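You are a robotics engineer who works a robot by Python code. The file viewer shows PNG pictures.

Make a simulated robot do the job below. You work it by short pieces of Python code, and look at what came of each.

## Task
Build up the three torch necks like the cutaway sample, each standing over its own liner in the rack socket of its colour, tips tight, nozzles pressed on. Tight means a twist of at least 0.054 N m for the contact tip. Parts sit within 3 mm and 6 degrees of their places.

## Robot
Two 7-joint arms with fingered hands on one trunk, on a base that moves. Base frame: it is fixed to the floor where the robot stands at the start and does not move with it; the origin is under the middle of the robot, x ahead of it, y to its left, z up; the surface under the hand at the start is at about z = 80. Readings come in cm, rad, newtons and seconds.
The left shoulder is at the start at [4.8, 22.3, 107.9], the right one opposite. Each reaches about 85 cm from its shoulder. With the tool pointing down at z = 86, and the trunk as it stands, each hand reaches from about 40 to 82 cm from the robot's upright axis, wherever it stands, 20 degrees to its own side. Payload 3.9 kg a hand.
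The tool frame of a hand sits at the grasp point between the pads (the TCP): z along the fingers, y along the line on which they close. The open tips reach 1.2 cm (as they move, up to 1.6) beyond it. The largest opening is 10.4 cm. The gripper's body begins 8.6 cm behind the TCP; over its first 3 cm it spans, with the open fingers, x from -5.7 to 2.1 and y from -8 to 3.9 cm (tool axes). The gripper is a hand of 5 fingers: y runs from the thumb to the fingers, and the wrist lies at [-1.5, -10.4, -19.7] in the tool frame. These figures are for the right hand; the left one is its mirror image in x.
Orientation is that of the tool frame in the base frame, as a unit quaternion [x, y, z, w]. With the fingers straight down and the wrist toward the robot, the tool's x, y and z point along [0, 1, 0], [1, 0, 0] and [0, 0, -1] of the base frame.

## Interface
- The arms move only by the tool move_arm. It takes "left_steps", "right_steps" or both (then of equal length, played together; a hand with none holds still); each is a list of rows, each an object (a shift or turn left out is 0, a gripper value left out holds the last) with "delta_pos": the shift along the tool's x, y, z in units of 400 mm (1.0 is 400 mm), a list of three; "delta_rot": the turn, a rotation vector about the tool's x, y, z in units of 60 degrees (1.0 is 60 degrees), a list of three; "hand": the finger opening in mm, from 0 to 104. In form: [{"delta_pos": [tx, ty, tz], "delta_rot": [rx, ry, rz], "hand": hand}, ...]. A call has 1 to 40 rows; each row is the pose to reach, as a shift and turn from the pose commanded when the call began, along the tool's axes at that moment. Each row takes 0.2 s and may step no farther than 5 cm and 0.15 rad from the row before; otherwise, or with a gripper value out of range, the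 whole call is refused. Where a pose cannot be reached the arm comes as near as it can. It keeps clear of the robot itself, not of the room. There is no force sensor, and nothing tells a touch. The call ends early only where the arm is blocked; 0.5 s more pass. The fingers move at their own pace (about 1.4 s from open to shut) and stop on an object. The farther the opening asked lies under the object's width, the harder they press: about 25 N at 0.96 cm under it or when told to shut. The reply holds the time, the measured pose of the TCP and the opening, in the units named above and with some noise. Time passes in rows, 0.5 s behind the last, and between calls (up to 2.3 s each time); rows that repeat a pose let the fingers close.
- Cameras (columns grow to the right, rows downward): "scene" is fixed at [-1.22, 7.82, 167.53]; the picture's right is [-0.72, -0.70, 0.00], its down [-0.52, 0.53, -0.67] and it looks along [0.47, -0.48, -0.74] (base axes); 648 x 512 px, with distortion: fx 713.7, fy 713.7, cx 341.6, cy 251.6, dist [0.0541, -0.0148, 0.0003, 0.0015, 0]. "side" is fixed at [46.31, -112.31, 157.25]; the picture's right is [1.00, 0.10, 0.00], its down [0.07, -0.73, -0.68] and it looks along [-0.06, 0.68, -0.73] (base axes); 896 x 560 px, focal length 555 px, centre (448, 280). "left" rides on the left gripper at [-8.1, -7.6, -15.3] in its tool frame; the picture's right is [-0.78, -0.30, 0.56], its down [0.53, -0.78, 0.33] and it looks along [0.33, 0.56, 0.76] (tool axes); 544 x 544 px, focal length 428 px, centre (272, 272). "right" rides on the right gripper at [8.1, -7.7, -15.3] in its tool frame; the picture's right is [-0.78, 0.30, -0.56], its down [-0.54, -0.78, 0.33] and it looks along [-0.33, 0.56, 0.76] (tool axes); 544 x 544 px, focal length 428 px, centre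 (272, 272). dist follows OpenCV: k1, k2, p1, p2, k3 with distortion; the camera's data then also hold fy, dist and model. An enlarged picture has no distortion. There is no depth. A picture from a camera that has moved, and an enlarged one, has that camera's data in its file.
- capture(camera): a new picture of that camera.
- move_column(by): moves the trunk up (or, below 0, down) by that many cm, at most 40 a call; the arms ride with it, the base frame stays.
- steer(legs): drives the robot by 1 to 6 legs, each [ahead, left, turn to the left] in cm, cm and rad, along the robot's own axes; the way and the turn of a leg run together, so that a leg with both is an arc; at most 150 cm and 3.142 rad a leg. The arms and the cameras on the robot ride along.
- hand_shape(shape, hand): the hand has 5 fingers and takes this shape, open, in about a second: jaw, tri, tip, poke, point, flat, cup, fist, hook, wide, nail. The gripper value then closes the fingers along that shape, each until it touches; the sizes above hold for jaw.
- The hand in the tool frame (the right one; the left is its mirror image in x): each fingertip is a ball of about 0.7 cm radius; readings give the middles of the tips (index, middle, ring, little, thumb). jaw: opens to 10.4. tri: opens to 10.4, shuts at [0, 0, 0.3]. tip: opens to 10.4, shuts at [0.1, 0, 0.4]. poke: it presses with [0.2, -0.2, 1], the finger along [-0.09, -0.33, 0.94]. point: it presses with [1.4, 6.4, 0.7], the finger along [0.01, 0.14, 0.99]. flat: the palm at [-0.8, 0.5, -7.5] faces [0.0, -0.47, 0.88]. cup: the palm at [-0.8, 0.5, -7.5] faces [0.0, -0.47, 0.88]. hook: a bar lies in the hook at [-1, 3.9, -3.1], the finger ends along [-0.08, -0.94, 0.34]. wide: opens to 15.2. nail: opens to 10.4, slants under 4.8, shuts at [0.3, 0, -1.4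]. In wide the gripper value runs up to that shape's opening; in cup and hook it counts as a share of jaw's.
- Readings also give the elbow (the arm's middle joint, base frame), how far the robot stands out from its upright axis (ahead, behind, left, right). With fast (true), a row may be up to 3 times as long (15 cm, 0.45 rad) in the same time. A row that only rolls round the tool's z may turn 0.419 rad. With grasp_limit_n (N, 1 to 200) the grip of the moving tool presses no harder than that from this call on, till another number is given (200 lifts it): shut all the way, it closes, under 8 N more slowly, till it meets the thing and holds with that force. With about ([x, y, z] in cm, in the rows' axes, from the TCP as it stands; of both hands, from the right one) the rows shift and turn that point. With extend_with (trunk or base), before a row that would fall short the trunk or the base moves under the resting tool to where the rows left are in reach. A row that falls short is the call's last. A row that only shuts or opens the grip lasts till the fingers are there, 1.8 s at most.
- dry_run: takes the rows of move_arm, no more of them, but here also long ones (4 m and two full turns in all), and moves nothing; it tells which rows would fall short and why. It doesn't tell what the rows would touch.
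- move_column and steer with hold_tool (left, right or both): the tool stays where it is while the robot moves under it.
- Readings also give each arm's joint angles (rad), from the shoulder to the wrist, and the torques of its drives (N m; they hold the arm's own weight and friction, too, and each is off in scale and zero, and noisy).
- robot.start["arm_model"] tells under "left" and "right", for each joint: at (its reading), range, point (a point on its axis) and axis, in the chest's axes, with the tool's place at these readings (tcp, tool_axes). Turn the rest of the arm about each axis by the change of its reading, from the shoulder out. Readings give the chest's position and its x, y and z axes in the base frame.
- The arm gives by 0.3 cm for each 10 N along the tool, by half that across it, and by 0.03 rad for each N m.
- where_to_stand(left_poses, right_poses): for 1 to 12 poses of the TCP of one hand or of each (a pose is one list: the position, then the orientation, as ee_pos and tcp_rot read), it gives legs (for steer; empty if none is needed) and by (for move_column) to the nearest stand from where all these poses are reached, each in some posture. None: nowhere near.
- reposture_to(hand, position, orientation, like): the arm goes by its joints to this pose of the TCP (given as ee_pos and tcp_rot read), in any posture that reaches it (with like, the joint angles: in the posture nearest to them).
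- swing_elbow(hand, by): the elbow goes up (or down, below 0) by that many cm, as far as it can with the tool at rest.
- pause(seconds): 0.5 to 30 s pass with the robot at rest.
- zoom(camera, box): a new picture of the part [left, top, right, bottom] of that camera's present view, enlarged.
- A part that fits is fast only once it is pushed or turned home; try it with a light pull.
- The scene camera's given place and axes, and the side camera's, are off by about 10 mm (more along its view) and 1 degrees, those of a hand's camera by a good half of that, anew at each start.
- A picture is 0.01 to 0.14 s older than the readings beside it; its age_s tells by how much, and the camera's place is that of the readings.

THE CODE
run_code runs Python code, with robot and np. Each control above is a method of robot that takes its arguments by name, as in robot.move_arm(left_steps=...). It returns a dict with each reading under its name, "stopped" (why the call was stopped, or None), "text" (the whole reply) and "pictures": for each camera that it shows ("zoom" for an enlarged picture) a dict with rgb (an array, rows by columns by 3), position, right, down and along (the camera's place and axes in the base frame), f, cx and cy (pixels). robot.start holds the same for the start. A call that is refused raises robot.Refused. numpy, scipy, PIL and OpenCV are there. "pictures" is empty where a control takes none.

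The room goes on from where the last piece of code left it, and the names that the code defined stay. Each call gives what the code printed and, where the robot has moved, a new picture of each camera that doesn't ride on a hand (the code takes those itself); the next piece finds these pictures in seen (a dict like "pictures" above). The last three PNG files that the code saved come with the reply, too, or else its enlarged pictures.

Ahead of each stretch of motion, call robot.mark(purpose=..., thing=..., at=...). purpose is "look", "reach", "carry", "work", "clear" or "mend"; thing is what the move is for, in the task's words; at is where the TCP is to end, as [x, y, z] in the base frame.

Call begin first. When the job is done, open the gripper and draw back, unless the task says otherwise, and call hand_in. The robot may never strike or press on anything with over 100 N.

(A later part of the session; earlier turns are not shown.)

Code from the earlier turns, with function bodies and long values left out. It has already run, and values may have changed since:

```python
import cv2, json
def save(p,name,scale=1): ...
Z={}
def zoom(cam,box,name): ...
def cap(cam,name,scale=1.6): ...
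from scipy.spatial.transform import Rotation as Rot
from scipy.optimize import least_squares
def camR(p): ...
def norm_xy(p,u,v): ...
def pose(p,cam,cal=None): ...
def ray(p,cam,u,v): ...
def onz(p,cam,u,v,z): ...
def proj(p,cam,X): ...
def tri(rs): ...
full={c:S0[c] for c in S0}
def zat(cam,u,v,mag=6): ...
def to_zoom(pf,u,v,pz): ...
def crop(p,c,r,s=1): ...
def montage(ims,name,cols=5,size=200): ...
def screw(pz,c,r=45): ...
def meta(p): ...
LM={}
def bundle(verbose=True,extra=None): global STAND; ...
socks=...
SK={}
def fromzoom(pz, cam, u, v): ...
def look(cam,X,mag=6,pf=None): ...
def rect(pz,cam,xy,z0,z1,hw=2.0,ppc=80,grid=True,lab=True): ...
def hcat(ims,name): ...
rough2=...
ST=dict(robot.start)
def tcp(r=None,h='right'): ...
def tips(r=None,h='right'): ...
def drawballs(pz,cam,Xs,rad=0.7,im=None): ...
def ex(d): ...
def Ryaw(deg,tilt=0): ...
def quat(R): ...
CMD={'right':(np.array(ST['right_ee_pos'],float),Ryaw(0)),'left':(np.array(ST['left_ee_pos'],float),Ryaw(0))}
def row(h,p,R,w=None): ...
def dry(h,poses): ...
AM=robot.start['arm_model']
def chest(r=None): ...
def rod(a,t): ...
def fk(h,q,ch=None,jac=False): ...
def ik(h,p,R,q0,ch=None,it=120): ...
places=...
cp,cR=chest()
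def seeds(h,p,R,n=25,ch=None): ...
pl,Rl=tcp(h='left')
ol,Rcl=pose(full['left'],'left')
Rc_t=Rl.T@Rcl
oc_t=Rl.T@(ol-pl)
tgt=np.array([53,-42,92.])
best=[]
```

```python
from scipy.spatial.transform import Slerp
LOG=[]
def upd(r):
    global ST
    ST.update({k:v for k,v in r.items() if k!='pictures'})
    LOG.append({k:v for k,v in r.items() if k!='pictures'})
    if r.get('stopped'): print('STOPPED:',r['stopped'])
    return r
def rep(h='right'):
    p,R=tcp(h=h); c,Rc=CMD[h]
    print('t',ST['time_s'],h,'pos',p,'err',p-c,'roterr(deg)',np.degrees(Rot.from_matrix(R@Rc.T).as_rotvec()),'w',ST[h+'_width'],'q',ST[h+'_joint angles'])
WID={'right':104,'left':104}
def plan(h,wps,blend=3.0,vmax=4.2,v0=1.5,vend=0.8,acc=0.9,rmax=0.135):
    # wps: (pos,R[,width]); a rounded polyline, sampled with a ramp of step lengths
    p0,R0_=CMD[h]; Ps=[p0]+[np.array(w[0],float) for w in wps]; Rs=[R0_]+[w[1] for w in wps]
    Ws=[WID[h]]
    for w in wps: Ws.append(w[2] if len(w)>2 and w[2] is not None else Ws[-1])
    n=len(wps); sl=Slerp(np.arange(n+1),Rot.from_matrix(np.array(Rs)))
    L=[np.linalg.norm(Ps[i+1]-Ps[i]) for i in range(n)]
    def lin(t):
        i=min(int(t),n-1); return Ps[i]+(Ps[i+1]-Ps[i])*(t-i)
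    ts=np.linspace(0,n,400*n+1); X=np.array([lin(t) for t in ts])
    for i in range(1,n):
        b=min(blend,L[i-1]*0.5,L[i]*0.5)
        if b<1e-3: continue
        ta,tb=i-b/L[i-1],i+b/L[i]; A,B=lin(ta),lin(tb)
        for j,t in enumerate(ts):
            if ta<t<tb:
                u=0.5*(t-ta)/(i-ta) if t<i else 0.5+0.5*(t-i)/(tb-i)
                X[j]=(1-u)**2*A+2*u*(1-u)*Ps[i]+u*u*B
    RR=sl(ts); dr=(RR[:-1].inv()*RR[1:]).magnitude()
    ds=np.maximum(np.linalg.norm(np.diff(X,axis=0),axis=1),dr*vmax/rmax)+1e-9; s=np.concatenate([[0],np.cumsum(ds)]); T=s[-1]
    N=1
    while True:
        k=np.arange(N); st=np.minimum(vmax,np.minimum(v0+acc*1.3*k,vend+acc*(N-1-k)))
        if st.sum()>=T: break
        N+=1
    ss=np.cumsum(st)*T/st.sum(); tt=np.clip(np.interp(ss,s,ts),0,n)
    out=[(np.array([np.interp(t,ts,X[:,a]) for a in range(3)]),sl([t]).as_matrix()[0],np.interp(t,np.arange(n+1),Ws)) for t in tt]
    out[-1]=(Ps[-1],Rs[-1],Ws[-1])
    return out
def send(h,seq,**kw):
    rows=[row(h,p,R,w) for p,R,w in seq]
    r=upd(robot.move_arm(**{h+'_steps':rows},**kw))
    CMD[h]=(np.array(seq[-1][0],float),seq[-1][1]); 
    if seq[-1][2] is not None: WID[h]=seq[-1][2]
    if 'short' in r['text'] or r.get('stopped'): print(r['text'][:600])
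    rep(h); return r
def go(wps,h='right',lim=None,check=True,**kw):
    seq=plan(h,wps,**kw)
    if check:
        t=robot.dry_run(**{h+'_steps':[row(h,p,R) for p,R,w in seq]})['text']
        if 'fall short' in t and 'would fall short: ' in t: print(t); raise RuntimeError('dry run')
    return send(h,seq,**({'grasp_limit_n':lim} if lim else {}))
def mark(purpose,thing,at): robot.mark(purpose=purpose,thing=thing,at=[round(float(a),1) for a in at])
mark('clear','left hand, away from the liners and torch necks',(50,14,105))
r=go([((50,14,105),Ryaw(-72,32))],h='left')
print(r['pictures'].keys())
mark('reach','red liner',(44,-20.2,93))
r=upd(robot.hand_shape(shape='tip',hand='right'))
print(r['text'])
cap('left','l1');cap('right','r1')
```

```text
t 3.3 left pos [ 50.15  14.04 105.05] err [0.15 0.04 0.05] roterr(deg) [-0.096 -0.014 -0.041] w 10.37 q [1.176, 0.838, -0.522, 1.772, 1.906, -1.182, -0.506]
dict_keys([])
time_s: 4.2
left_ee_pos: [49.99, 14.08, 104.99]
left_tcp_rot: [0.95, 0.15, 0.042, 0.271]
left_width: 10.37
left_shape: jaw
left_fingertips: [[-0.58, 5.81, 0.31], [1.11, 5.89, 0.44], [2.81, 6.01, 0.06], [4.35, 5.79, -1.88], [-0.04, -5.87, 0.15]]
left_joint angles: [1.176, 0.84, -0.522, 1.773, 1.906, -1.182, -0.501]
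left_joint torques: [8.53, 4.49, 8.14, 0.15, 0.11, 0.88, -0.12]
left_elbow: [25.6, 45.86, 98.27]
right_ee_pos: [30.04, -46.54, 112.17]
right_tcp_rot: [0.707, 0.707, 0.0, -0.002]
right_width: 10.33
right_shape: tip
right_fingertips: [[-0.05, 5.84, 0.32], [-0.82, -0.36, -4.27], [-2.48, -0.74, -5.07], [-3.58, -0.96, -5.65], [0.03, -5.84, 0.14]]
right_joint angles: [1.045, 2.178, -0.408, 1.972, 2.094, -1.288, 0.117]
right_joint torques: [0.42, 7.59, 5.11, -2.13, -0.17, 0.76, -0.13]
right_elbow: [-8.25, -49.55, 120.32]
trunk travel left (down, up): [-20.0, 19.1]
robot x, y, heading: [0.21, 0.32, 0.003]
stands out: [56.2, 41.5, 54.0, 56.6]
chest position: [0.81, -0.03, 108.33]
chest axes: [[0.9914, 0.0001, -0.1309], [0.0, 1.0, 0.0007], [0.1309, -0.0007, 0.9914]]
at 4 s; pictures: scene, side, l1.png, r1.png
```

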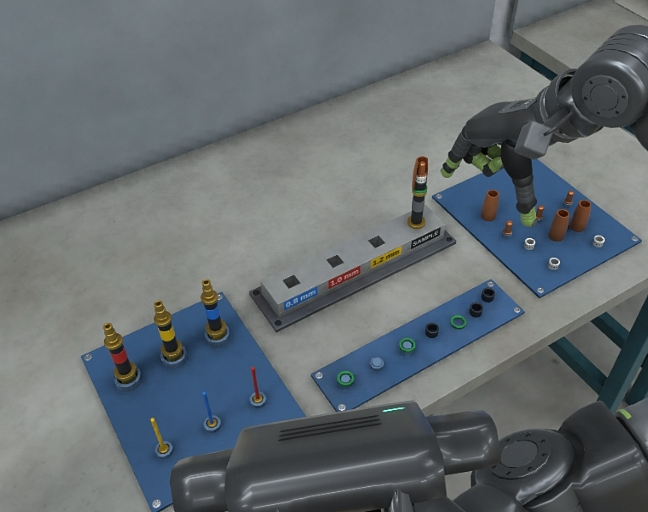

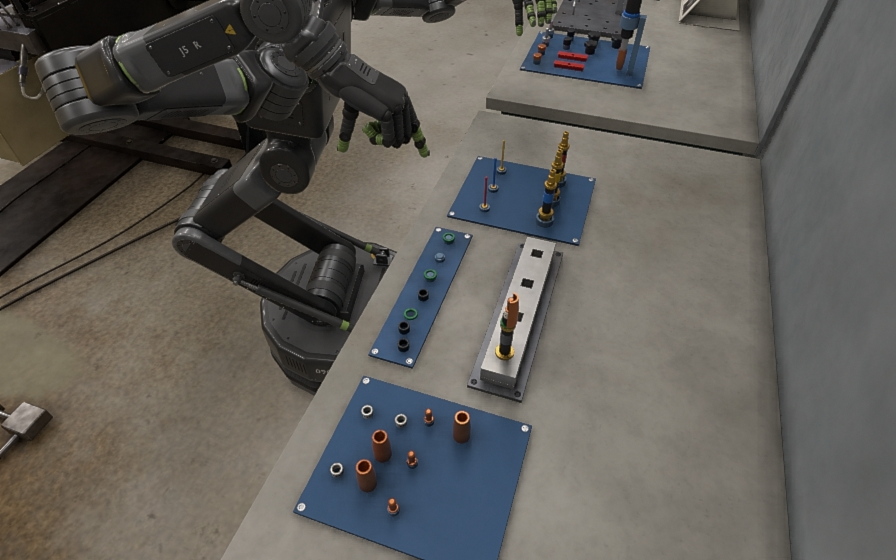

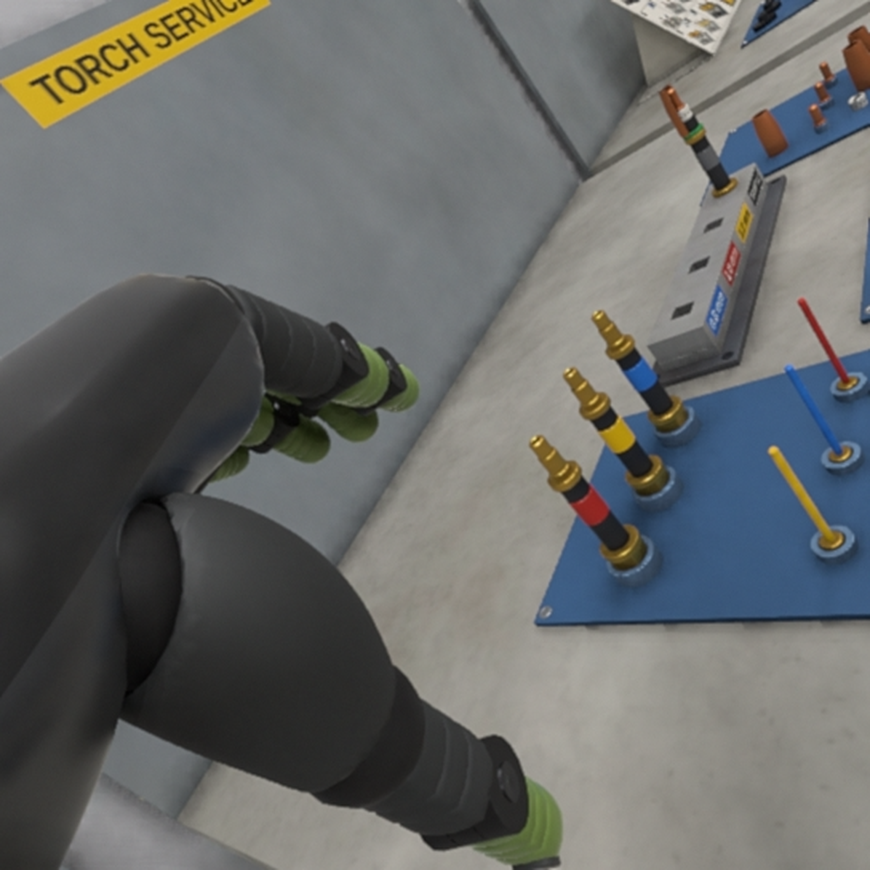

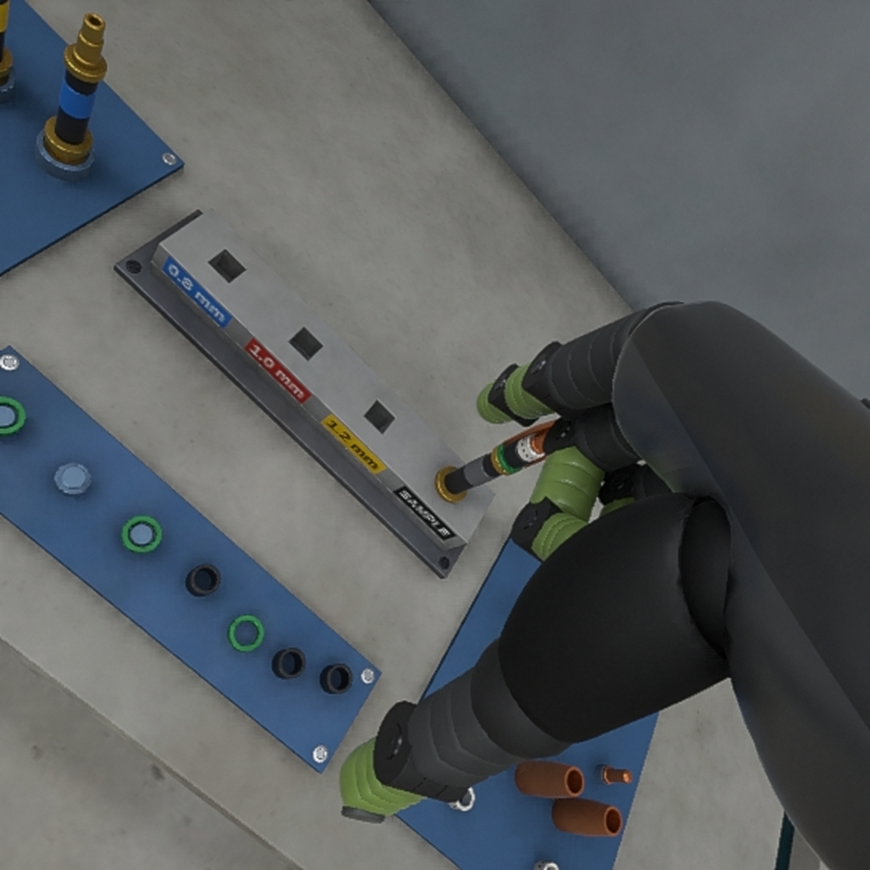

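```python
from scipy import ndimage as ni
class Shape:
    # prof: closed polygon of (r,z,use_circle,use_side_to_next)
    def __init__(s,prof):
        s.prof=np.array(prof,float); s.res=0.02
        s.z0=s.prof[:,1].min(); H=int((s.prof[:,1].max()-s.z0)/s.res)+3; W=int(s.prof[:,0].max()/s.res)+3
        m=np.zeros((H,W),np.uint8); cv2.fillPoly(m,[np.round(np.c_[s.prof[:,0],s.prof[:,1]-s.z0]/s.res).astype(np.int32)],1)
        mm=np.hstack([m[:,:0:-1],m]); mm=ni.binary_erosion(mm,iterations=2); s.m=mm[:,W-1:]
    def inside(s,L):
        r=np.hypot(L[...,0],L[...,1])/s.res; z=(L[...,2]-s.z0)/s.res
        ok=(r<s.m.shape[1]-1)&(z>=0)&(z<s.m.shape[0]-1)
        out=np.zeros(r.shape,bool); out[ok]=s.m[np.round(z[ok]).astype(int),np.round(r[ok]).astype(int)]
        return out
    def edges(s,ol,step=0.1):
        Ps=[];Ts=[];n=len(s.prof); az=np.arctan2(ol[1],ol[0]); D=np.hypot(ol[0],ol[1])
        for i in range(n):
            r,z,uc,us=s.prof[i]; r1,z1=s.prof[(i+1)%n][:2]
            if uc and r>0:
                a=np.linspace(0,2*np.pi,max(16,int(2*np.pi*r/step)),endpoint=False)
                Ps.append(np.c_[r*np.cos(a),r*np.sin(a),np.full(len(a),z)]);Ts.append(np.c_[-np.sin(a),np.cos(a),0*a])
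            if us and abs(z1-z)>0.15:
                k=(r1-r)/(z1-z); c=(r+k*(ol[2]-z))/D
                if abs(c)<1:
                    t=np.linspace(0.08,0.92,max(2,int(abs(z1-z)/step)))
                    for sg in(1,-1):
                        a=az+sg*np.arccos(c); rr=r+(r1-r)*t
                        Ps.append(np.c_[rr*np.cos(a),rr*np.sin(a),z+(z1-z)*t]); T=np.array([k*np.cos(a),k*np.sin(a),1]);Ts.append(np.tile(T/np.linalg.norm(T),(len(t),1)))
        return np.vstack(Ps),np.vstack(Ts)
class Lines:
    def __init__(s,segs): s.segs=np.array(segs,float)
    def inside(s,L): return np.zeros(L.shape[:-1],bool)
    def edges(s,ol,step=0.1):
        Ps=[];Ts=[]
        for a,b in s.segs:
            l=np.linalg.norm(b-a); t=np.linspace(0.06,0.94,max(2,int(l/step)))[:,None]; Ps.append(a+(b-a)*t);Ts.append(np.tile((b-a)/l,(len(t),1)))
        return np.vstack(Ps),np.vstack(Ts)
SH={}
SH['liner']=Shape([(0,0,0,0),(0.65,0,1,1),(0.65,0.93,1,0),(0.58,1.0,0,0),(0.235,1.0,1,1),(0.235,8.17,1,0),(0.13,8.27,0,0),(0,8.27,0,0)])
SH['neck']=Shape([(0.33,2.6,0,0),(1.5,2.6,1,1),(1.5,3.1,1,0),(0.93,3.1,1,1),(0.93,5.9,0,0),(0.98,5.9,1,1),(0.98,8.1,1,0),(0.93,8.1,0,1),(0.93,9.5,0,0),(1.19,9.5,1,1),(1.19,10.0,1,0),(0.75,10.0,0,1),(0.75,10.5,0,0),(0.675,10.5,0,1),(0.675,11.9,0,0),(0.565,11.9,0,1),(0.565,12.95,1,0),(0.5,13.0,0,0),(0.33,13.0,0,0),(0.33,12.93,1,0)])
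SH['ring']=Shape([(0.81,0,0,0),(1.15,0,0,0),(1.2,0.05,1,1),(1.2,0.45,1,0),(1.15,0.5,0,0),(0.9,0.5,0,0),(0.81,0.41,1,0)])
SH['ins']=Shape([(0.71,0,0,0),(0.92,0,0,0),(0.97,0.05,1,1),(0.97,1.35,1,0),(0.92,1.4,0,0),(0.78,1.4,0,0),(0.71,1.33,1,0)])
SH['dif']=Shape([(0.6,0,0,0),(0.8,0,0,0),(0.85,0.05,1,1),(0.85,1.15,1,0),(0.8,1.2,0,0),(0.67,1.2,0,0),(0.6,1.13,1,0)])
SH['tip']=Shape([(0,0,0,0),(0.3,0,0,0),(0.3,0.9,0,0),(0.69,0.9,1,1),(0.69,1.15,1,0),(0.5,1.25,0,1),(0.5,3.0,0,0),(0.27,3.22,0,0),(0,3.22,0,0)])
SH['noz']=Shape([(1.0,0,0,0),(1.29,0,1,1),(1.29,3.2,0,1),(1.0,5.4,1,0),(0.79,5.4,1,0),(1.0,3.2,0,0)])
def Rtilt(t): return Rot.from_rotvec([-t[1],t[0],0]).as_matrix()   # t = lean of the top toward +x,+y
def segdist(o,D,Tmax,a,b):
    best=np.full(len(D),1e9)
    for u in np.linspace(0,1,max(2,int(np.linalg.norm(b-a)/0.25))):
        c=a+(b-a)*u; t=np.clip((c-o)@D.T,0,Tmax+0.3); best=np.minimum(best,np.linalg.norm(o+D*t[:,None]-c,axis=1))
    return best
def visible(pt,parts,o,occ=(),step=0.1):
    R=pt['R']; L,T=pt['sh'].edges(R.T@(o-pt['C']),step)
    if 'zr' in pt: k=(L[:,2]>=pt['zr'][0])&(L[:,2]<=pt['zr'][1]); L,T=L[k],T[k]
    X=L@R.T+pt['C']; d=o-X; dist=np.linalg.norm(d,axis=1); d/=dist[:,None]
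    ts=np.concatenate([np.arange(0.06,3,0.05),np.arange(3,16,0.2)]); Y=X[:,None]+d[:,None]*ts[None,:,None]
    vis=np.ones(len(X),bool)
    for q in parts: vis&=~q['sh'].inside((Y-q['C'])@q['R']).any(1)
    for a,b,r in occ: vis&=segdist(o,-d,dist,np.array(a,float),np.array(b,float))>r
    return L[vis],T[vis]
def part(sh,C,free=(0.3,0.3,0.3,0,0),R=None,**kw):
    return dict(sh=SH[sh] if isinstance(sh,str) else sh,C=np.array(C,float),R=np.eye(3) if R is None else R,free=np.array(list(free)+[0]*(6-len(free)),float),**kw)
def view(pz,shift=0.0): 
    o,R=pose(pz,pz['cam']); return dict(p=pz,o=o,R=R,shift=shift,s=np.zeros(3),im=cv2.GaussianBlur(pz['rgb'].astype(np.float32)**0.6*9,(0,0),0.8))
def vproj(v,X,s=None):
    q=(X-v['o']-(v['s'] if s is None else s))@v['R']; return q[:,:2]/q[:,2:]*v['p']['f']+[v['p']['cx'],v['p']['cy']],q[:,2]
def fit(parts,views,occ=(),wins=(0.3,0.2,0.12,0.08,0.06,0.05),gmin=2.0,out=None,size=420,quiet=False):
    for p in parts: p['C0']=p['C'].copy();p['R0']=p['R'].copy();p['x']=np.zeros(6)
    for w in wins:
        data=[]
        for vi,v in enumerate(views):
            H,W=v['im'].shape[:2]
            for pi,p in enumerate(parts):
                if p.get('ghost') or v['p']['cam'] in p.get('skip',()): continue
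                L,T=visible(p,parts,v['o']+v['s'],occ)
                if not len(L): continue
                X=L@p['R'].T+p['C']; uv,dep=vproj(v,X); uv2,_=vproj(v,X+0.01*T@p['R'].T)
                t=uv2-uv;t/=np.linalg.norm(t,axis=1)[:,None]+1e-9;nr=np.c_[-t[:,1],t[:,0]]; ppc=v['p']['f']/dep.mean()
                wp=max(w*ppc,2.5); ds=np.arange(-wp-1,wp+1.01,0.5); tw=min(max(1,0.025*ppc),4)
                prof=0
                for a in(-tw,0,tw):
                    Q=(uv[:,None]+nr[:,None]*ds[None,:,None]+t[:,None]*a).astype(np.float32)
                    prof=prof+cv2.remap(v['im'],Q[...,0],Q[...,1],cv2.INTER_LINEAR,borderMode=cv2.BORDER_REPLICATE)/3
                g=np.linalg.norm(prof[:,2:]-prof[:,:-2],axis=2); dd=ds[1:-1]
                pk=np.zeros_like(g,bool); pk[:,1:-1]=(g[:,1:-1]>=g[:,:-2])&(g[:,1:-1]>g[:,2:])
                sc=np.where(pk,g**0.7*np.exp(-0.5*(dd/wp*1.2)**2),0); j=sc.argmax(1).clip(1,g.shape[1]-2); ar=np.arange(len(j))
                gm,g0,gp=g[ar,j-1],g[ar,j],g[ar,j+1]; off=dd[j]+0.25*(gm-gp)/np.minimum(gm-2*g0+gp,-1e-6)
                ok=(sc.max(1)>0)&(g0>gmin)&(uv[:,0]>3)&(uv[:,1]>3)&(uv[:,0]<W-4)&(uv[:,1]<H-4)
                if ok.sum(): data.append((vi,pi,L[ok],(uv+nr*off[:,None])[ok],nr[ok],ppc,np.minimum(1,g0[ok]/10)**0.5,len(L)))
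        idx=[(pi,a) for pi,p in enumerate(parts) for a in range(6) if p['free'][a]>0]; vs=[vi for vi,v in enumerate(views) if v['shift']>0]
        def unpack(x):
            xs=[np.zeros(6) for p in parts]
            for k,(pi,a) in enumerate(idx): xs[pi][a]=x[k]
            ss={vi:x[len(idx)+3*k:len(idx)+3*k+3] for k,vi in enumerate(vs)}
            return xs,[(p['C0']+xx[:3],Rtilt(xx[3:5])@p['R0']@rod([0,0,1],xx[5])) for p,xx in zip(parts,xs)],ss
        def res(x,det=False):
            xs,ps,ss=unpack(x); o=[]
            for vi,pi,L,e,nr,ppc,wt,_ in data:
                uv,_=vproj(views[vi],L@ps[pi][1].T+ps[pi][0],ss.get(vi)); r=((uv-e)*nr).sum(1)/ppc
                if det: o.append(r); continue
                sc=max(w/4,0.015); o.append(np.sign(r)*np.sqrt(np.log1p((r/sc)**2))*wt*sc/0.04)
            if det: return o
            o.append(np.array([xs[pi][a]/parts[pi]['free'][a] for pi,a in idx]))
            for vi in vs: o.append(ss[vi]/views[vi]['shift'])
            return np.concatenate(o)
        x0=np.array([parts[pi]['x'][a] for pi,a in idx]+[c for vi in vs for c in views[vi]['s']])
        if len(x0)==0: break
        s=least_squares(res,x0,max_nfev=15); xs,ps,ss=unpack(s.x)
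        for p,xx,(C,R) in zip(parts,xs,ps): p['x']=xx;p['C']=C;p['R']=R
        for vi in vs: views[vi]['s']=ss[vi]
    if not quiet and len(x0):
        sd=np.sqrt(np.diag(np.linalg.pinv(s.jac.T@s.jac)))
        for pi,p in enumerate(parts):
            if p['free'].any(): print(p.get('name',pi),'C',p['C'],'lean(deg)',np.degrees(p['R'][:2,2]).round(2),'yaw',round(np.degrees(np.arctan2(p['R'][1,0],p['R'][0,0])),1),'sd',np.array([sd[k] for k,(a,b) in enumerate(idx) if a==pi]))
        print('   ',[(views[d[0]]['p']['cam'],d[1],int((np.abs(r)<0.03).sum()),d[7]) for d,r in zip(data,res(s.x,True))],{views[vi]['p']['cam']:views[vi]['s'].round(2).tolist() for vi in vs})
    if out is not None:
        for v in views: out.append(overlay(v,parts,occ,size))
    return parts
def overlay(v,parts,occ=(),size=420,pad=0.7):
    pts=[]
    for p in parts:
        if p.get('ghost'): pts.append(np.zeros((0,2))); continue
        L,T=visible(p,parts,v['o']+v['s'],occ,0.12); pts.append(vproj(v,L@p['R'].T+p['C'])[0] if len(L) else np.zeros((0,2)))
    H,W=v['im'].shape[:2]; A=np.vstack(pts); A=A[(A[:,0]>0)&(A[:,1]>0)&(A[:,0]<W)&(A[:,1]<H)]
    if len(A)<3: return cv2.resize(v['p']['rgb'],(size,size))
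    ppc=v['p']['f']/vproj(v,parts[0]['C'][None])[1][0]
    c=(A.min(0)+A.max(0))/2; r=(A.max(0)-A.min(0)).max()/2+pad*ppc; k=size/(2*r)
    M=np.array([[k,0,size/2-k*c[0]],[0,k,size/2-k*c[1]]]); im=cv2.warpAffine((255*(v['p']['rgb']/255.)**0.75).astype(np.uint8),M,(size,size),flags=cv2.INTER_CUBIC)
    for i,uv in enumerate(pts):
        for u in uv@M[:,:2].T+M[:,2]: cv2.circle(im,(int(u[0]*16),int(u[1]*16)),10,[(255,0,255),(0,255,255),(255,0,0),(0,255,0)][i%4],-1,cv2.LINE_AA,4)
    cv2.putText(im,v['p']['cam'],(3,14),0,0.5,(255,255,0),1)
    return im
def fresh(cams=('left','right')):
    for c in cams: full[c]=robot.capture(camera=c)['pictures'][c]
def vw(cam,X,mag=6,shift=0.0): return view(look(cam,X,mag),shift)
fresh()
ZP=80.77
OB={}
ims=[]
for k in ['blue','yellow','red']:
    X=LM['P_N_'+k]; p=part('neck',X-[0,0,13.0],name='N_'+k); c=X-[0,0,5.5]
    fit([p],[vw('scene',c,5),vw('side',c,5)],out=ims); OB['N_'+k]=p['C']
montage(ims,'m.png',3,420)
ims=[]
for k in ['blue','yellow','red']:
    X=LM['P_L_'+k]; p=part('liner',X-[0,0,8.27],name='L_'+k,zr=(0.8,9)); c=X-[0,0,4]
    fit([p],[vw('scene',c),vw('side',c)],out=ims); OB['L_'+k]=p['C']
montage(ims,'m2.png',3,420)
```

```text
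N_blue C [ 56.687 -22.985  80.653] lean(deg) [0. 0.] yaw 0.0 sd [0.003 0.003 0.005]
    [('scene', 0, 405, 582), ('side', 0, 382, 581)] {}
N_yellow C [ 58.2   -16.165  80.656] lean(deg) [0. 0.] yaw 0.0 sd [0.003 0.003 0.006]
    [('scene', 0, 417, 580), ('side', 0, 270, 581)] {}
N_red C [59.701 -9.338 80.659] lean(deg) [0. 0.] yaw 0.0 sd [0.003 0.003 0.006]
    [('scene', 0, 442, 581), ('side', 0, 308, 579)] {}
L_blue C [ 45.542 -13.369  80.788] lean(deg) [0. 0.] yaw 0.0 sd [0.003 0.004 0.013]
    [('scene', 0, 179, 207), ('side', 0, 186, 206)] {}
L_yellow C [47.059 -6.528 80.765] lean(deg) [0. 0.] yaw 0.0 sd [0.004 0.004 0.012]
    [('scene', 0, 191, 205), ('side', 0, 176, 206)] {}
L_red C [ 44.024 -20.185  80.789] lean(deg) [0. 0.] yaw 0.0 sd [0.004 0.004 0.013]
    [('scene', 0, 183, 206), ('side', 0, 186, 207)] {}
at 4 s; pictures: m.png, m2.png
```

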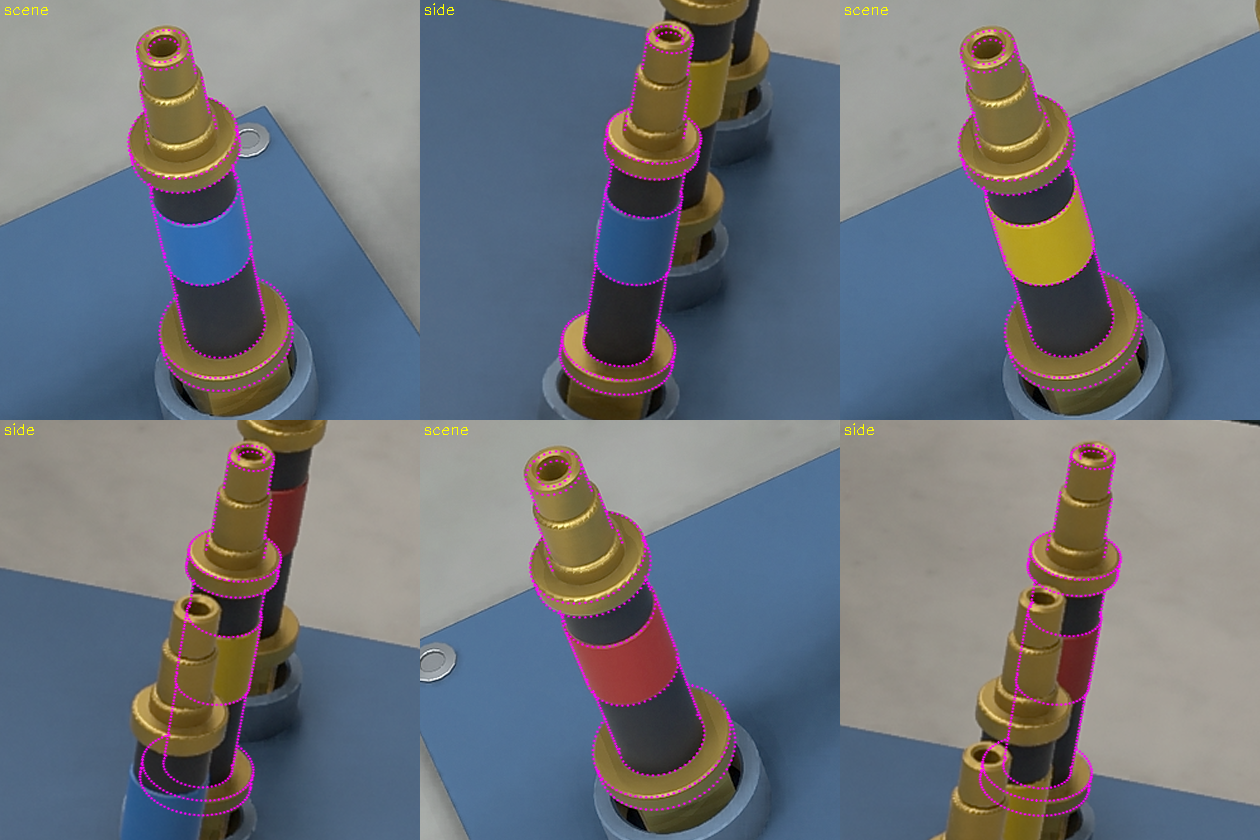

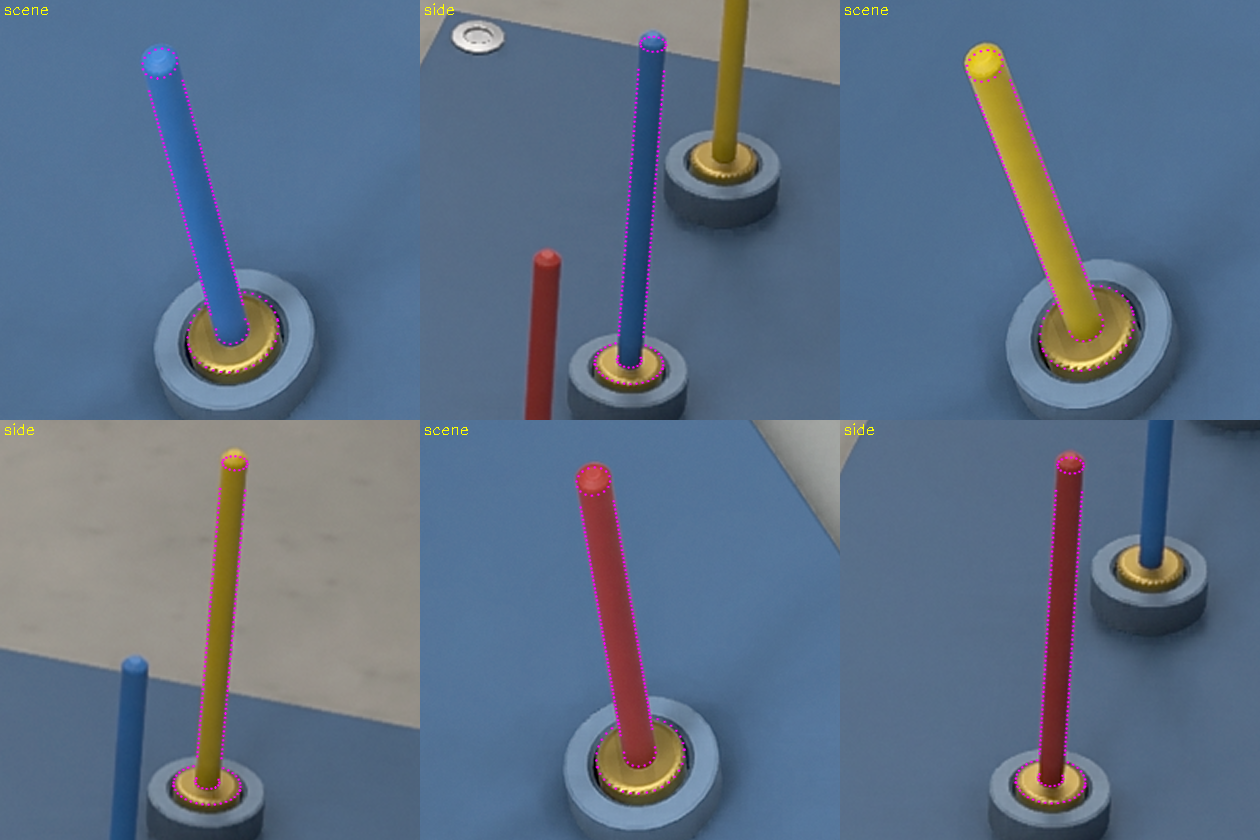

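```python
SH['neck']=Shape([(0.3,2.5,0,0),(1.5,2.5,1,1),(1.5,3.0,1,0),(0.93,3.0,1,1),(0.93,5.8,0,0),(0.98,5.8,1,1),(0.98,8.0,1,0),(0.93,8.0,0,1),(0.93,9.4,0,0),(1.19,9.4,1,1),(1.19,9.9,1,0),(0.75,9.9,0,1),(0.75,10.4,0,0),(0.675,10.4,0,1),(0.675,11.8,0,0),(0.565,11.8,0,1),(0.565,12.92,1,0),(0.49,13.0,0,0),(0.38,13.0,0,0),(0.31,12.92,1,0)])
for key,cn,m in [(('blue','right'),'fl',(902,203)),(('yellow','right'),'fr',(1019,1114)),(('red','scene'),'fr',(232,646))]:
    pz,cz=SK[key]; uv=np.round(cz)-80+(np.array([m[0]%400,m[1]%400])+0.5)/2.5-0.5
    o,d=ray(pz,key[1],*uv); X=LM['K_%s_%s'%(key[0],cn)]
    print(key,X[2]-tri([(o,d),(X,np.array([0,0,1.]))])[0][2])
def sockets():
    global K,KYAW
    K={k:np.mean([LM['K_%s_%s'%(k,n)] for n in ['nl','fl','fr','nr']],0) for k in socks}
    d=K['blue']-K['yellow']; KYAW=np.degrees(np.arctan2(-d[0],d[1])); print(K,KYAW)
sockets()
ims=[]
X=np.array([49.52,-59.7,81.9]); c=X+[0,0,8]
vs=[vw('scene',c,5),vw('side',c,5)]
p=part('neck',X,zr=(0,9.5),name='samp'); fit([p],vs); X=p['C']; OB['samp']=X.copy(); p['free'][:]=0
ps=[p,part('ring',X+[0,0,9.9],(0,0,.2),name='ring'),part('ins',X+[0,0,10.4],(0,0,.2),name='ins'),part('dif',X+[0,0,11.8],(0,0,.2),name='dif'),part('tip',X+[0,0,12.1],(0,0,.2),name='tip'),part('noz',X+[0,0,10.4],(0,0,.2),name='noz')]
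fit(ps[:5],vs,out=ims,size=640,wins=(0.2,0.12,0.08,0.05))
print([ (q['name'],round(q['C'][2]-X[2],2)) for q in ps])
montage(ims,'m.png',2,640)
ims=[]
HT={'R':('ring',0.5),'I':('ins',1.4),'D':('dif',1.2),'T':('tip',3.22),'Z':('noz',5.4)}
for k,l in rough2.items():
    if k=='samp': continue
    X,e=tri([ray(Z[n],c,u,v) for n,c,u,v in l]); sh,h=HT[k[0]]
    p=part(sh,X-[0,0,h],name=k); 
    if sh=='tip': p['zr']=(0.85,4)
    o=[];fit([p],[vw('scene',X),vw('side',X)],out=o,size=210,wins=(0.15,0.1,0.07,0.05)); ims+=o; OB[k]=p['C']
montage(ims,'m2.png',6,210)
```

```text
('blue', 'right') 2.2883428572507967
('yellow', 'right') 2.2644074347158067
('red', 'scene') 2.387203783878576
{'blue': array([ 54.728, -36.335,  84.389]), 'red': array([ 52.996, -44.124,  84.39 ]), 'yellow': array([ 51.261, -51.903,  84.389])} -12.556465437440536
samp C [ 49.521 -59.677  81.976] lean(deg) [0. 0.] yaw 0.0 sd [0.003 0.004 0.007]
    [('scene', 0, 304, 405), ('side', 0, 333, 399)] {}
ring C [ 49.521 -59.677  92.007] lean(deg) [0. 0.] yaw 0.0 sd [0.009]
ins C [ 49.521 -59.677  92.473] lean(deg) [0. 0.] yaw 0.0 sd [0.009]
dif C [ 49.521 -59.677  93.898] lean(deg) [0. 0.] yaw 0.0 sd [0.009]
tip C [ 49.521 -59.677  94.213] lean(deg) [0. 0.] yaw 0.0 sd [0.012]
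    [('scene', 0, 305, 405), ('scene', 1, 76, 104), ('scene', 2, 95, 116), ('scene', 3, 77, 108), ('scene', 4, 68, 97), ('side', 0, 333, 399), ('side', 1, 48, 104), ('side', 2, 36, 112), ('side', 3, 17, 107), ('side', 4, 36, 97)] {}
[('samp', np.float64(0.0)), ('ring', np.float64(10.03)), ('ins', np.float64(10.5)), ('dif', np.float64(11.92)), ('tip', np.float64(12.24)), ('noz', np.float64(10.4))]
R1 C [ 37.532 -31.003  81.594] lean(deg) [0. 0.] yaw 0.0 sd [0.005 0.005 0.006]
    [('scene', 0, 155, 176), ('side', 0, 148, 175)] {}
R2 C [ 35.193 -41.521  81.598] lean(deg) [0. 0.] yaw 0.0 sd [0.005 0.005 0.006]
    [('scene', 0, 161, 175), ('side', 0, 149, 176)] {}
R3 C [ 32.869 -50.701  80.797] lean(deg) [0. 0.] yaw 0.0 sd [0.005 0.005 0.006]
    [('scene', 0, 157, 176), ('side', 0, 150, 175)] {}
I1 C [ 34.52  -46.398  80.786] lean(deg) [0. 0.] yaw 0.0 sd [0.004 0.005 0.006]
    [('scene', 0, 156, 166), ('side', 0, 138, 165)] {}
I2 C [ 32.26  -54.207  80.779] lean(deg) [0. 0.] yaw 0.0 sd [0.004 0.005 0.006]
    [('scene', 0, 158, 165), ('side', 0, 142, 165)] {}
I3 C [ 32.764 -57.89   80.778] lean(deg) [0. 0.] yaw 0.0 sd [0.004 0.005 0.006]
    [('scene', 0, 161, 166), ('side', 0, 146, 165)] {}
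D1 C [ 29.321 -70.779  80.783] lean(deg) [0. 0.] yaw 0.0 sd [0.004 0.005 0.006]
    [('scene', 0, 132, 142), ('side', 0, 130, 141)] {}
D2 C [ 34.678 -71.721  80.777] lean(deg) [0. 0.] yaw 0.0 sd [0.004 0.005 0.006]
    [('scene', 0, 135, 141), ('side', 0, 130, 141)] {}
D3 C [ 26.96  -80.289  80.784] lean(deg) [0. 0.] yaw 0.0 sd [0.004 0.005 0.006]
    [('scene', 0, 134, 141), ('side', 0, 133, 141)] {}
T1 C [ 38.819 -71.075  80.784] lean(deg) [0. 0.] yaw 0.0 sd [0.005 0.009 0.013]
    [('scene', 0, 83, 98), ('side', 0, 88, 97)] {}
T2 C [ 37.302 -77.884  80.768] lean(deg) [0. 0.] yaw 0.0 sd [0.005 0.009 0.015]
    [('scene', 0, 71, 97), ('side', 0, 90, 100)] {}
T3 C [ 35.791 -84.701  80.754] lean(deg) [0. 0.] yaw 0.0 sd [0.006 0.009 0.013]
    [('scene', 0, 87, 96), ('side', 0, 84, 99)] {}
Z1 C [ 43.907 -72.755  80.776] lean(deg) [0. 0.] yaw 0.0 sd [0.003 0.004 0.005]
    [('scene', 0, 264, 266), ('side', 0, 259, 265)] {}
Z2 C [ 32.831 -76.915  80.772] lean(deg) [0. 0.] yaw 0.0 sd [0.003 0.004 0.005]
    [('scene', 0, 263, 266), ('side', 0, 258, 265)] {}
Z3 C [ 31.548 -81.401  80.763] lean(deg) [0. 0.] yaw 0.0 sd [0.003 0.004 0.005]
    [('scene', 0, 260, 266), ('side', 0, 257, 265)] {}
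at 4 s; pictures: m.png, m2.png
```

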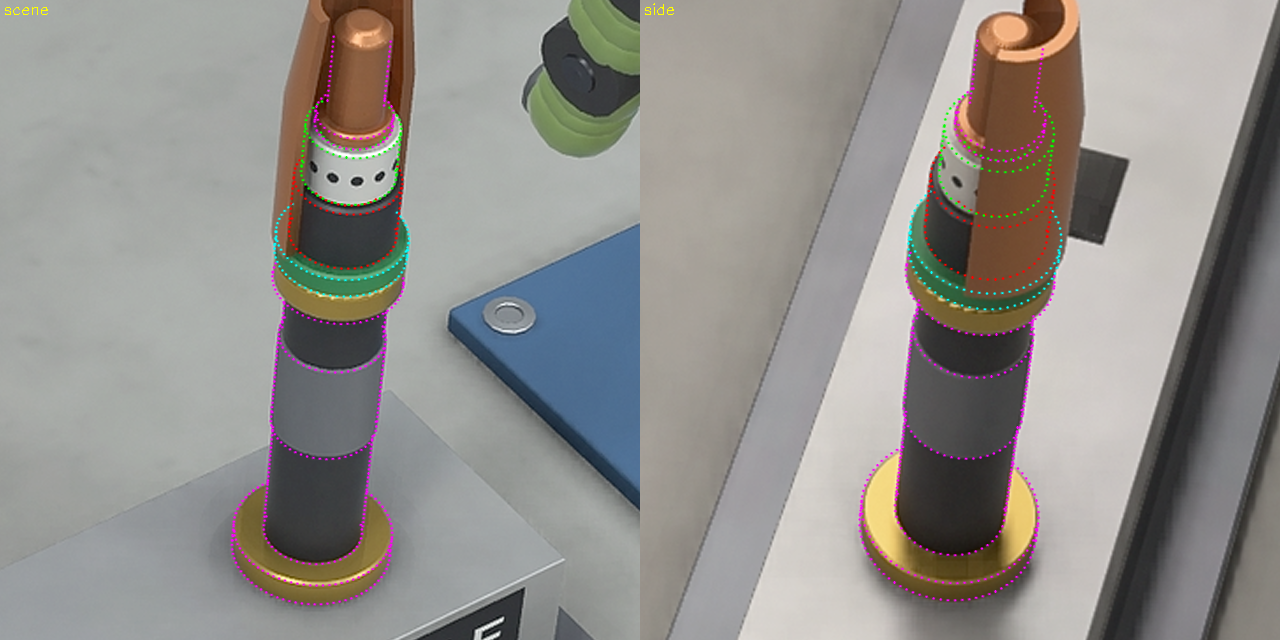

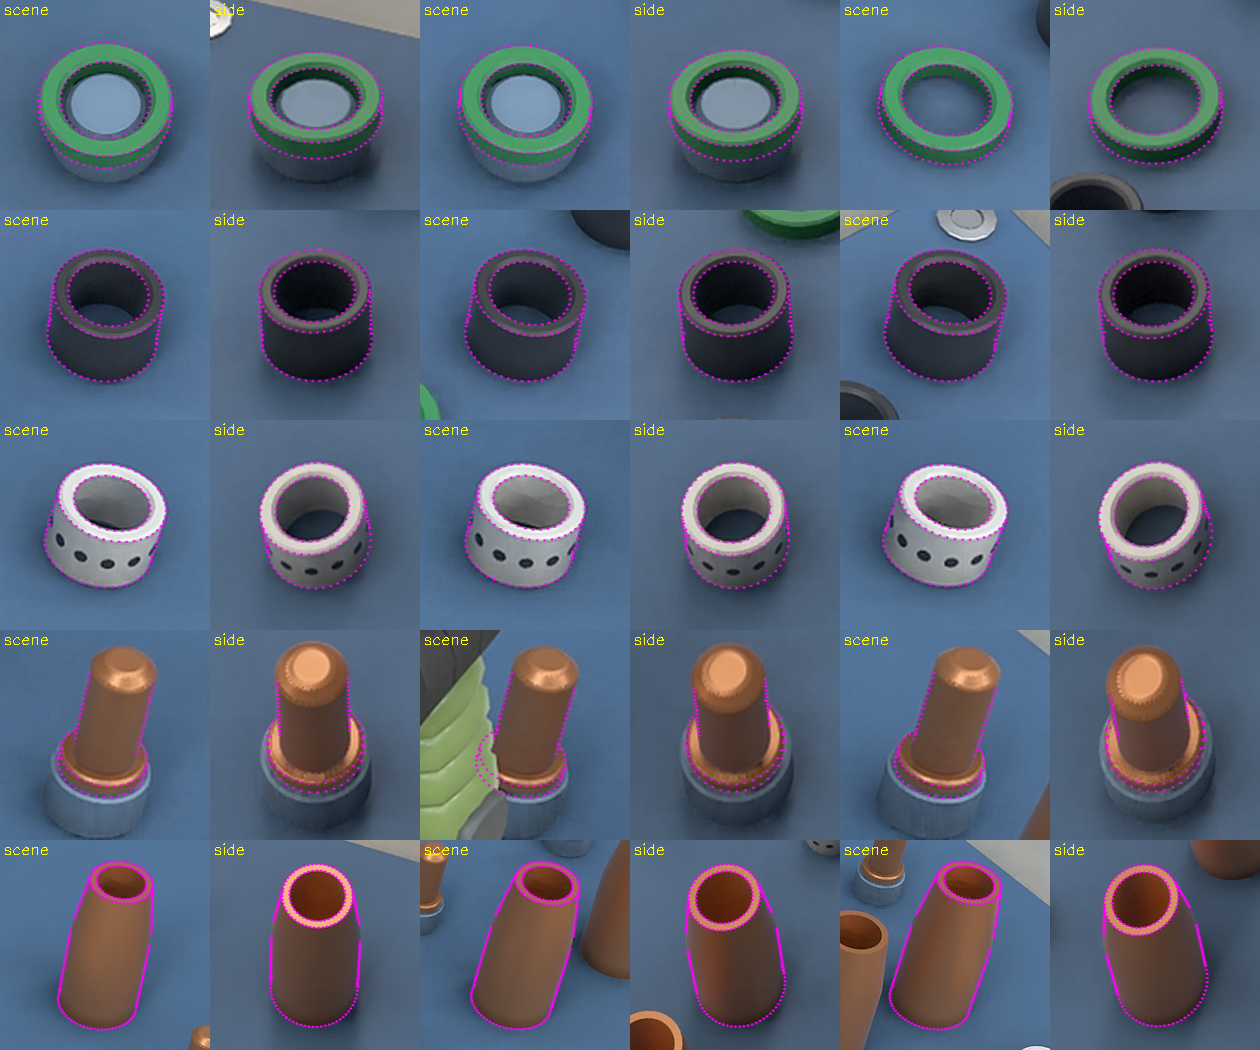

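```python
for yaw in [15,5]:
    pts=[(44,-20.5,96),(44,-20.5,88),(47,-7,88),(47,-7,100),(60,-10,100),(60,-10,91),(60,-10,106),(51,-52,106),(51,-52,89),(37.7,-31,100),(37.7,-31,82),(32.8,-58,82)]
    print(yaw,dry('right',[(p,Ryaw(yaw)) for p in pts]))
q0=np.array(ST['right_joint angles']); q1,e,mg=ik('right',(44,-20.2,96),Ryaw(15),[1.3,1.08,-1.1,2.29,0.99,-1.38,0.87]); print(q1,e,mg)
for t in np.linspace(0,1,9):
    P_,R_=fk('right',q0+(q1-q0)*t); print(P_,R_[:,2])
```

```text
15 every row is in reach
right fingertips at the last pose, as now bent (base frame): [[38.4, -56.4, 81.7], [32.7, -58.8, 86.3], [32.7, -60.5, 87.0], [32.8, -61.6, 87.6], [27.1, -59.4, 81.8]]
5 every row is in reach
right fingertips at the last pose, as now bent (base frame): [[38.6, -57.4, 81.7], [32.6, -58.8, 86.3], [32.2, -60.4, 87.0], [32.1, -61.6, 87.6], [26.9, -58.4, 81.8]]
[ 1.789  1.122 -1.375  2.257  1.275 -1.347  0.907] 7.459478881665181e-15 0.2564008966507978
[ 29.912 -46.194 112.326] [-0.001 -0.001 -1.   ]
[ 31.73  -45.544 108.298] [-0.024  0.075 -0.997]
[ 33.934 -43.712 104.742] [-0.048  0.128 -0.991]
[ 36.286 -40.896 101.811] [-0.07   0.158 -0.985]
[ 38.562 -37.324  99.559] [-0.086  0.163 -0.983]
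[ 40.573 -33.239  97.956] [-0.091  0.145 -0.985]
[ 42.186 -28.88   96.914] [-0.08   0.109 -0.991]
[ 43.332 -24.469  96.308] [-0.05   0.059 -0.997]
[ 44.  -20.2  96. ] [ 0. -0. -1.]
at 4 s; pictures: scene, side
```

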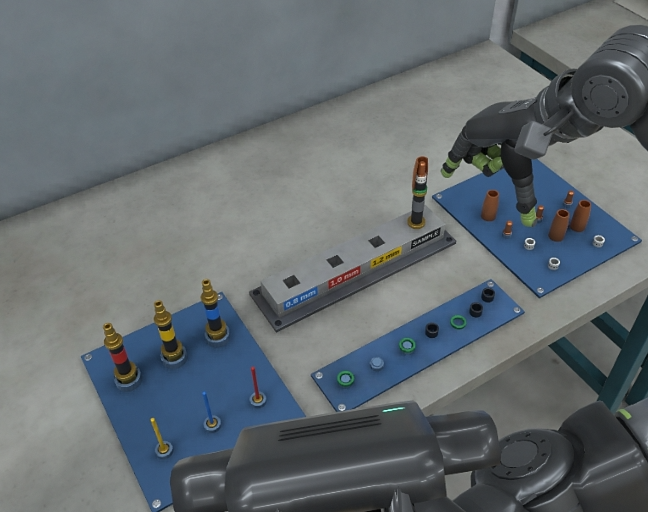

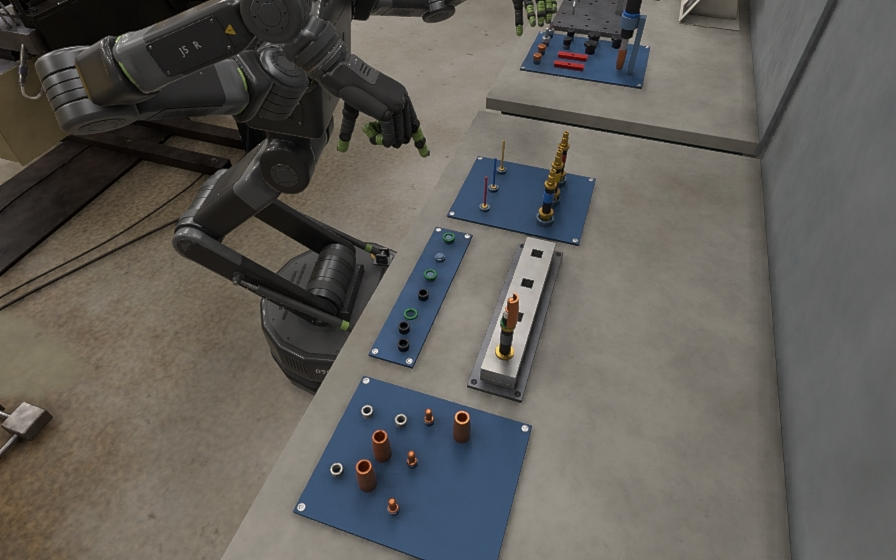

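```python
CMD['right']=(np.array([30.0,-46.55,112.2]),Ryaw(0))
L=OB['L_red']
mark('reach','red liner',(L[0],L[1],88))
r=go([((L[0]-1.5,L[1]-2.5,96),Ryaw(15),30),((L[0],L[1],90.8),Ryaw(15),22)])
print(ST['right_fingertips'],ST['chest position'])
cap('right','r2');fresh()
```

```text
t 7.7 right pos [ 44.07 -20.13  90.72] err [ 0.046  0.055 -0.08 ] roterr(deg) [ 0.209  0.273 -0.137] w 2.2 q [-0.435, 2.356, 0.457, 2.29, 1.176, -0.621, 1.304]
[[-0.02, 1.81, 0.42], [-0.94, -0.42, -4.69], [-2.53, -0.78, -5.58], [-3.62, -0.81, -6.18], [0.1, -1.97, 0.38]] [0.95, 0.05, 108.3]
at 8 s; pictures: scene, side, r2.png
```

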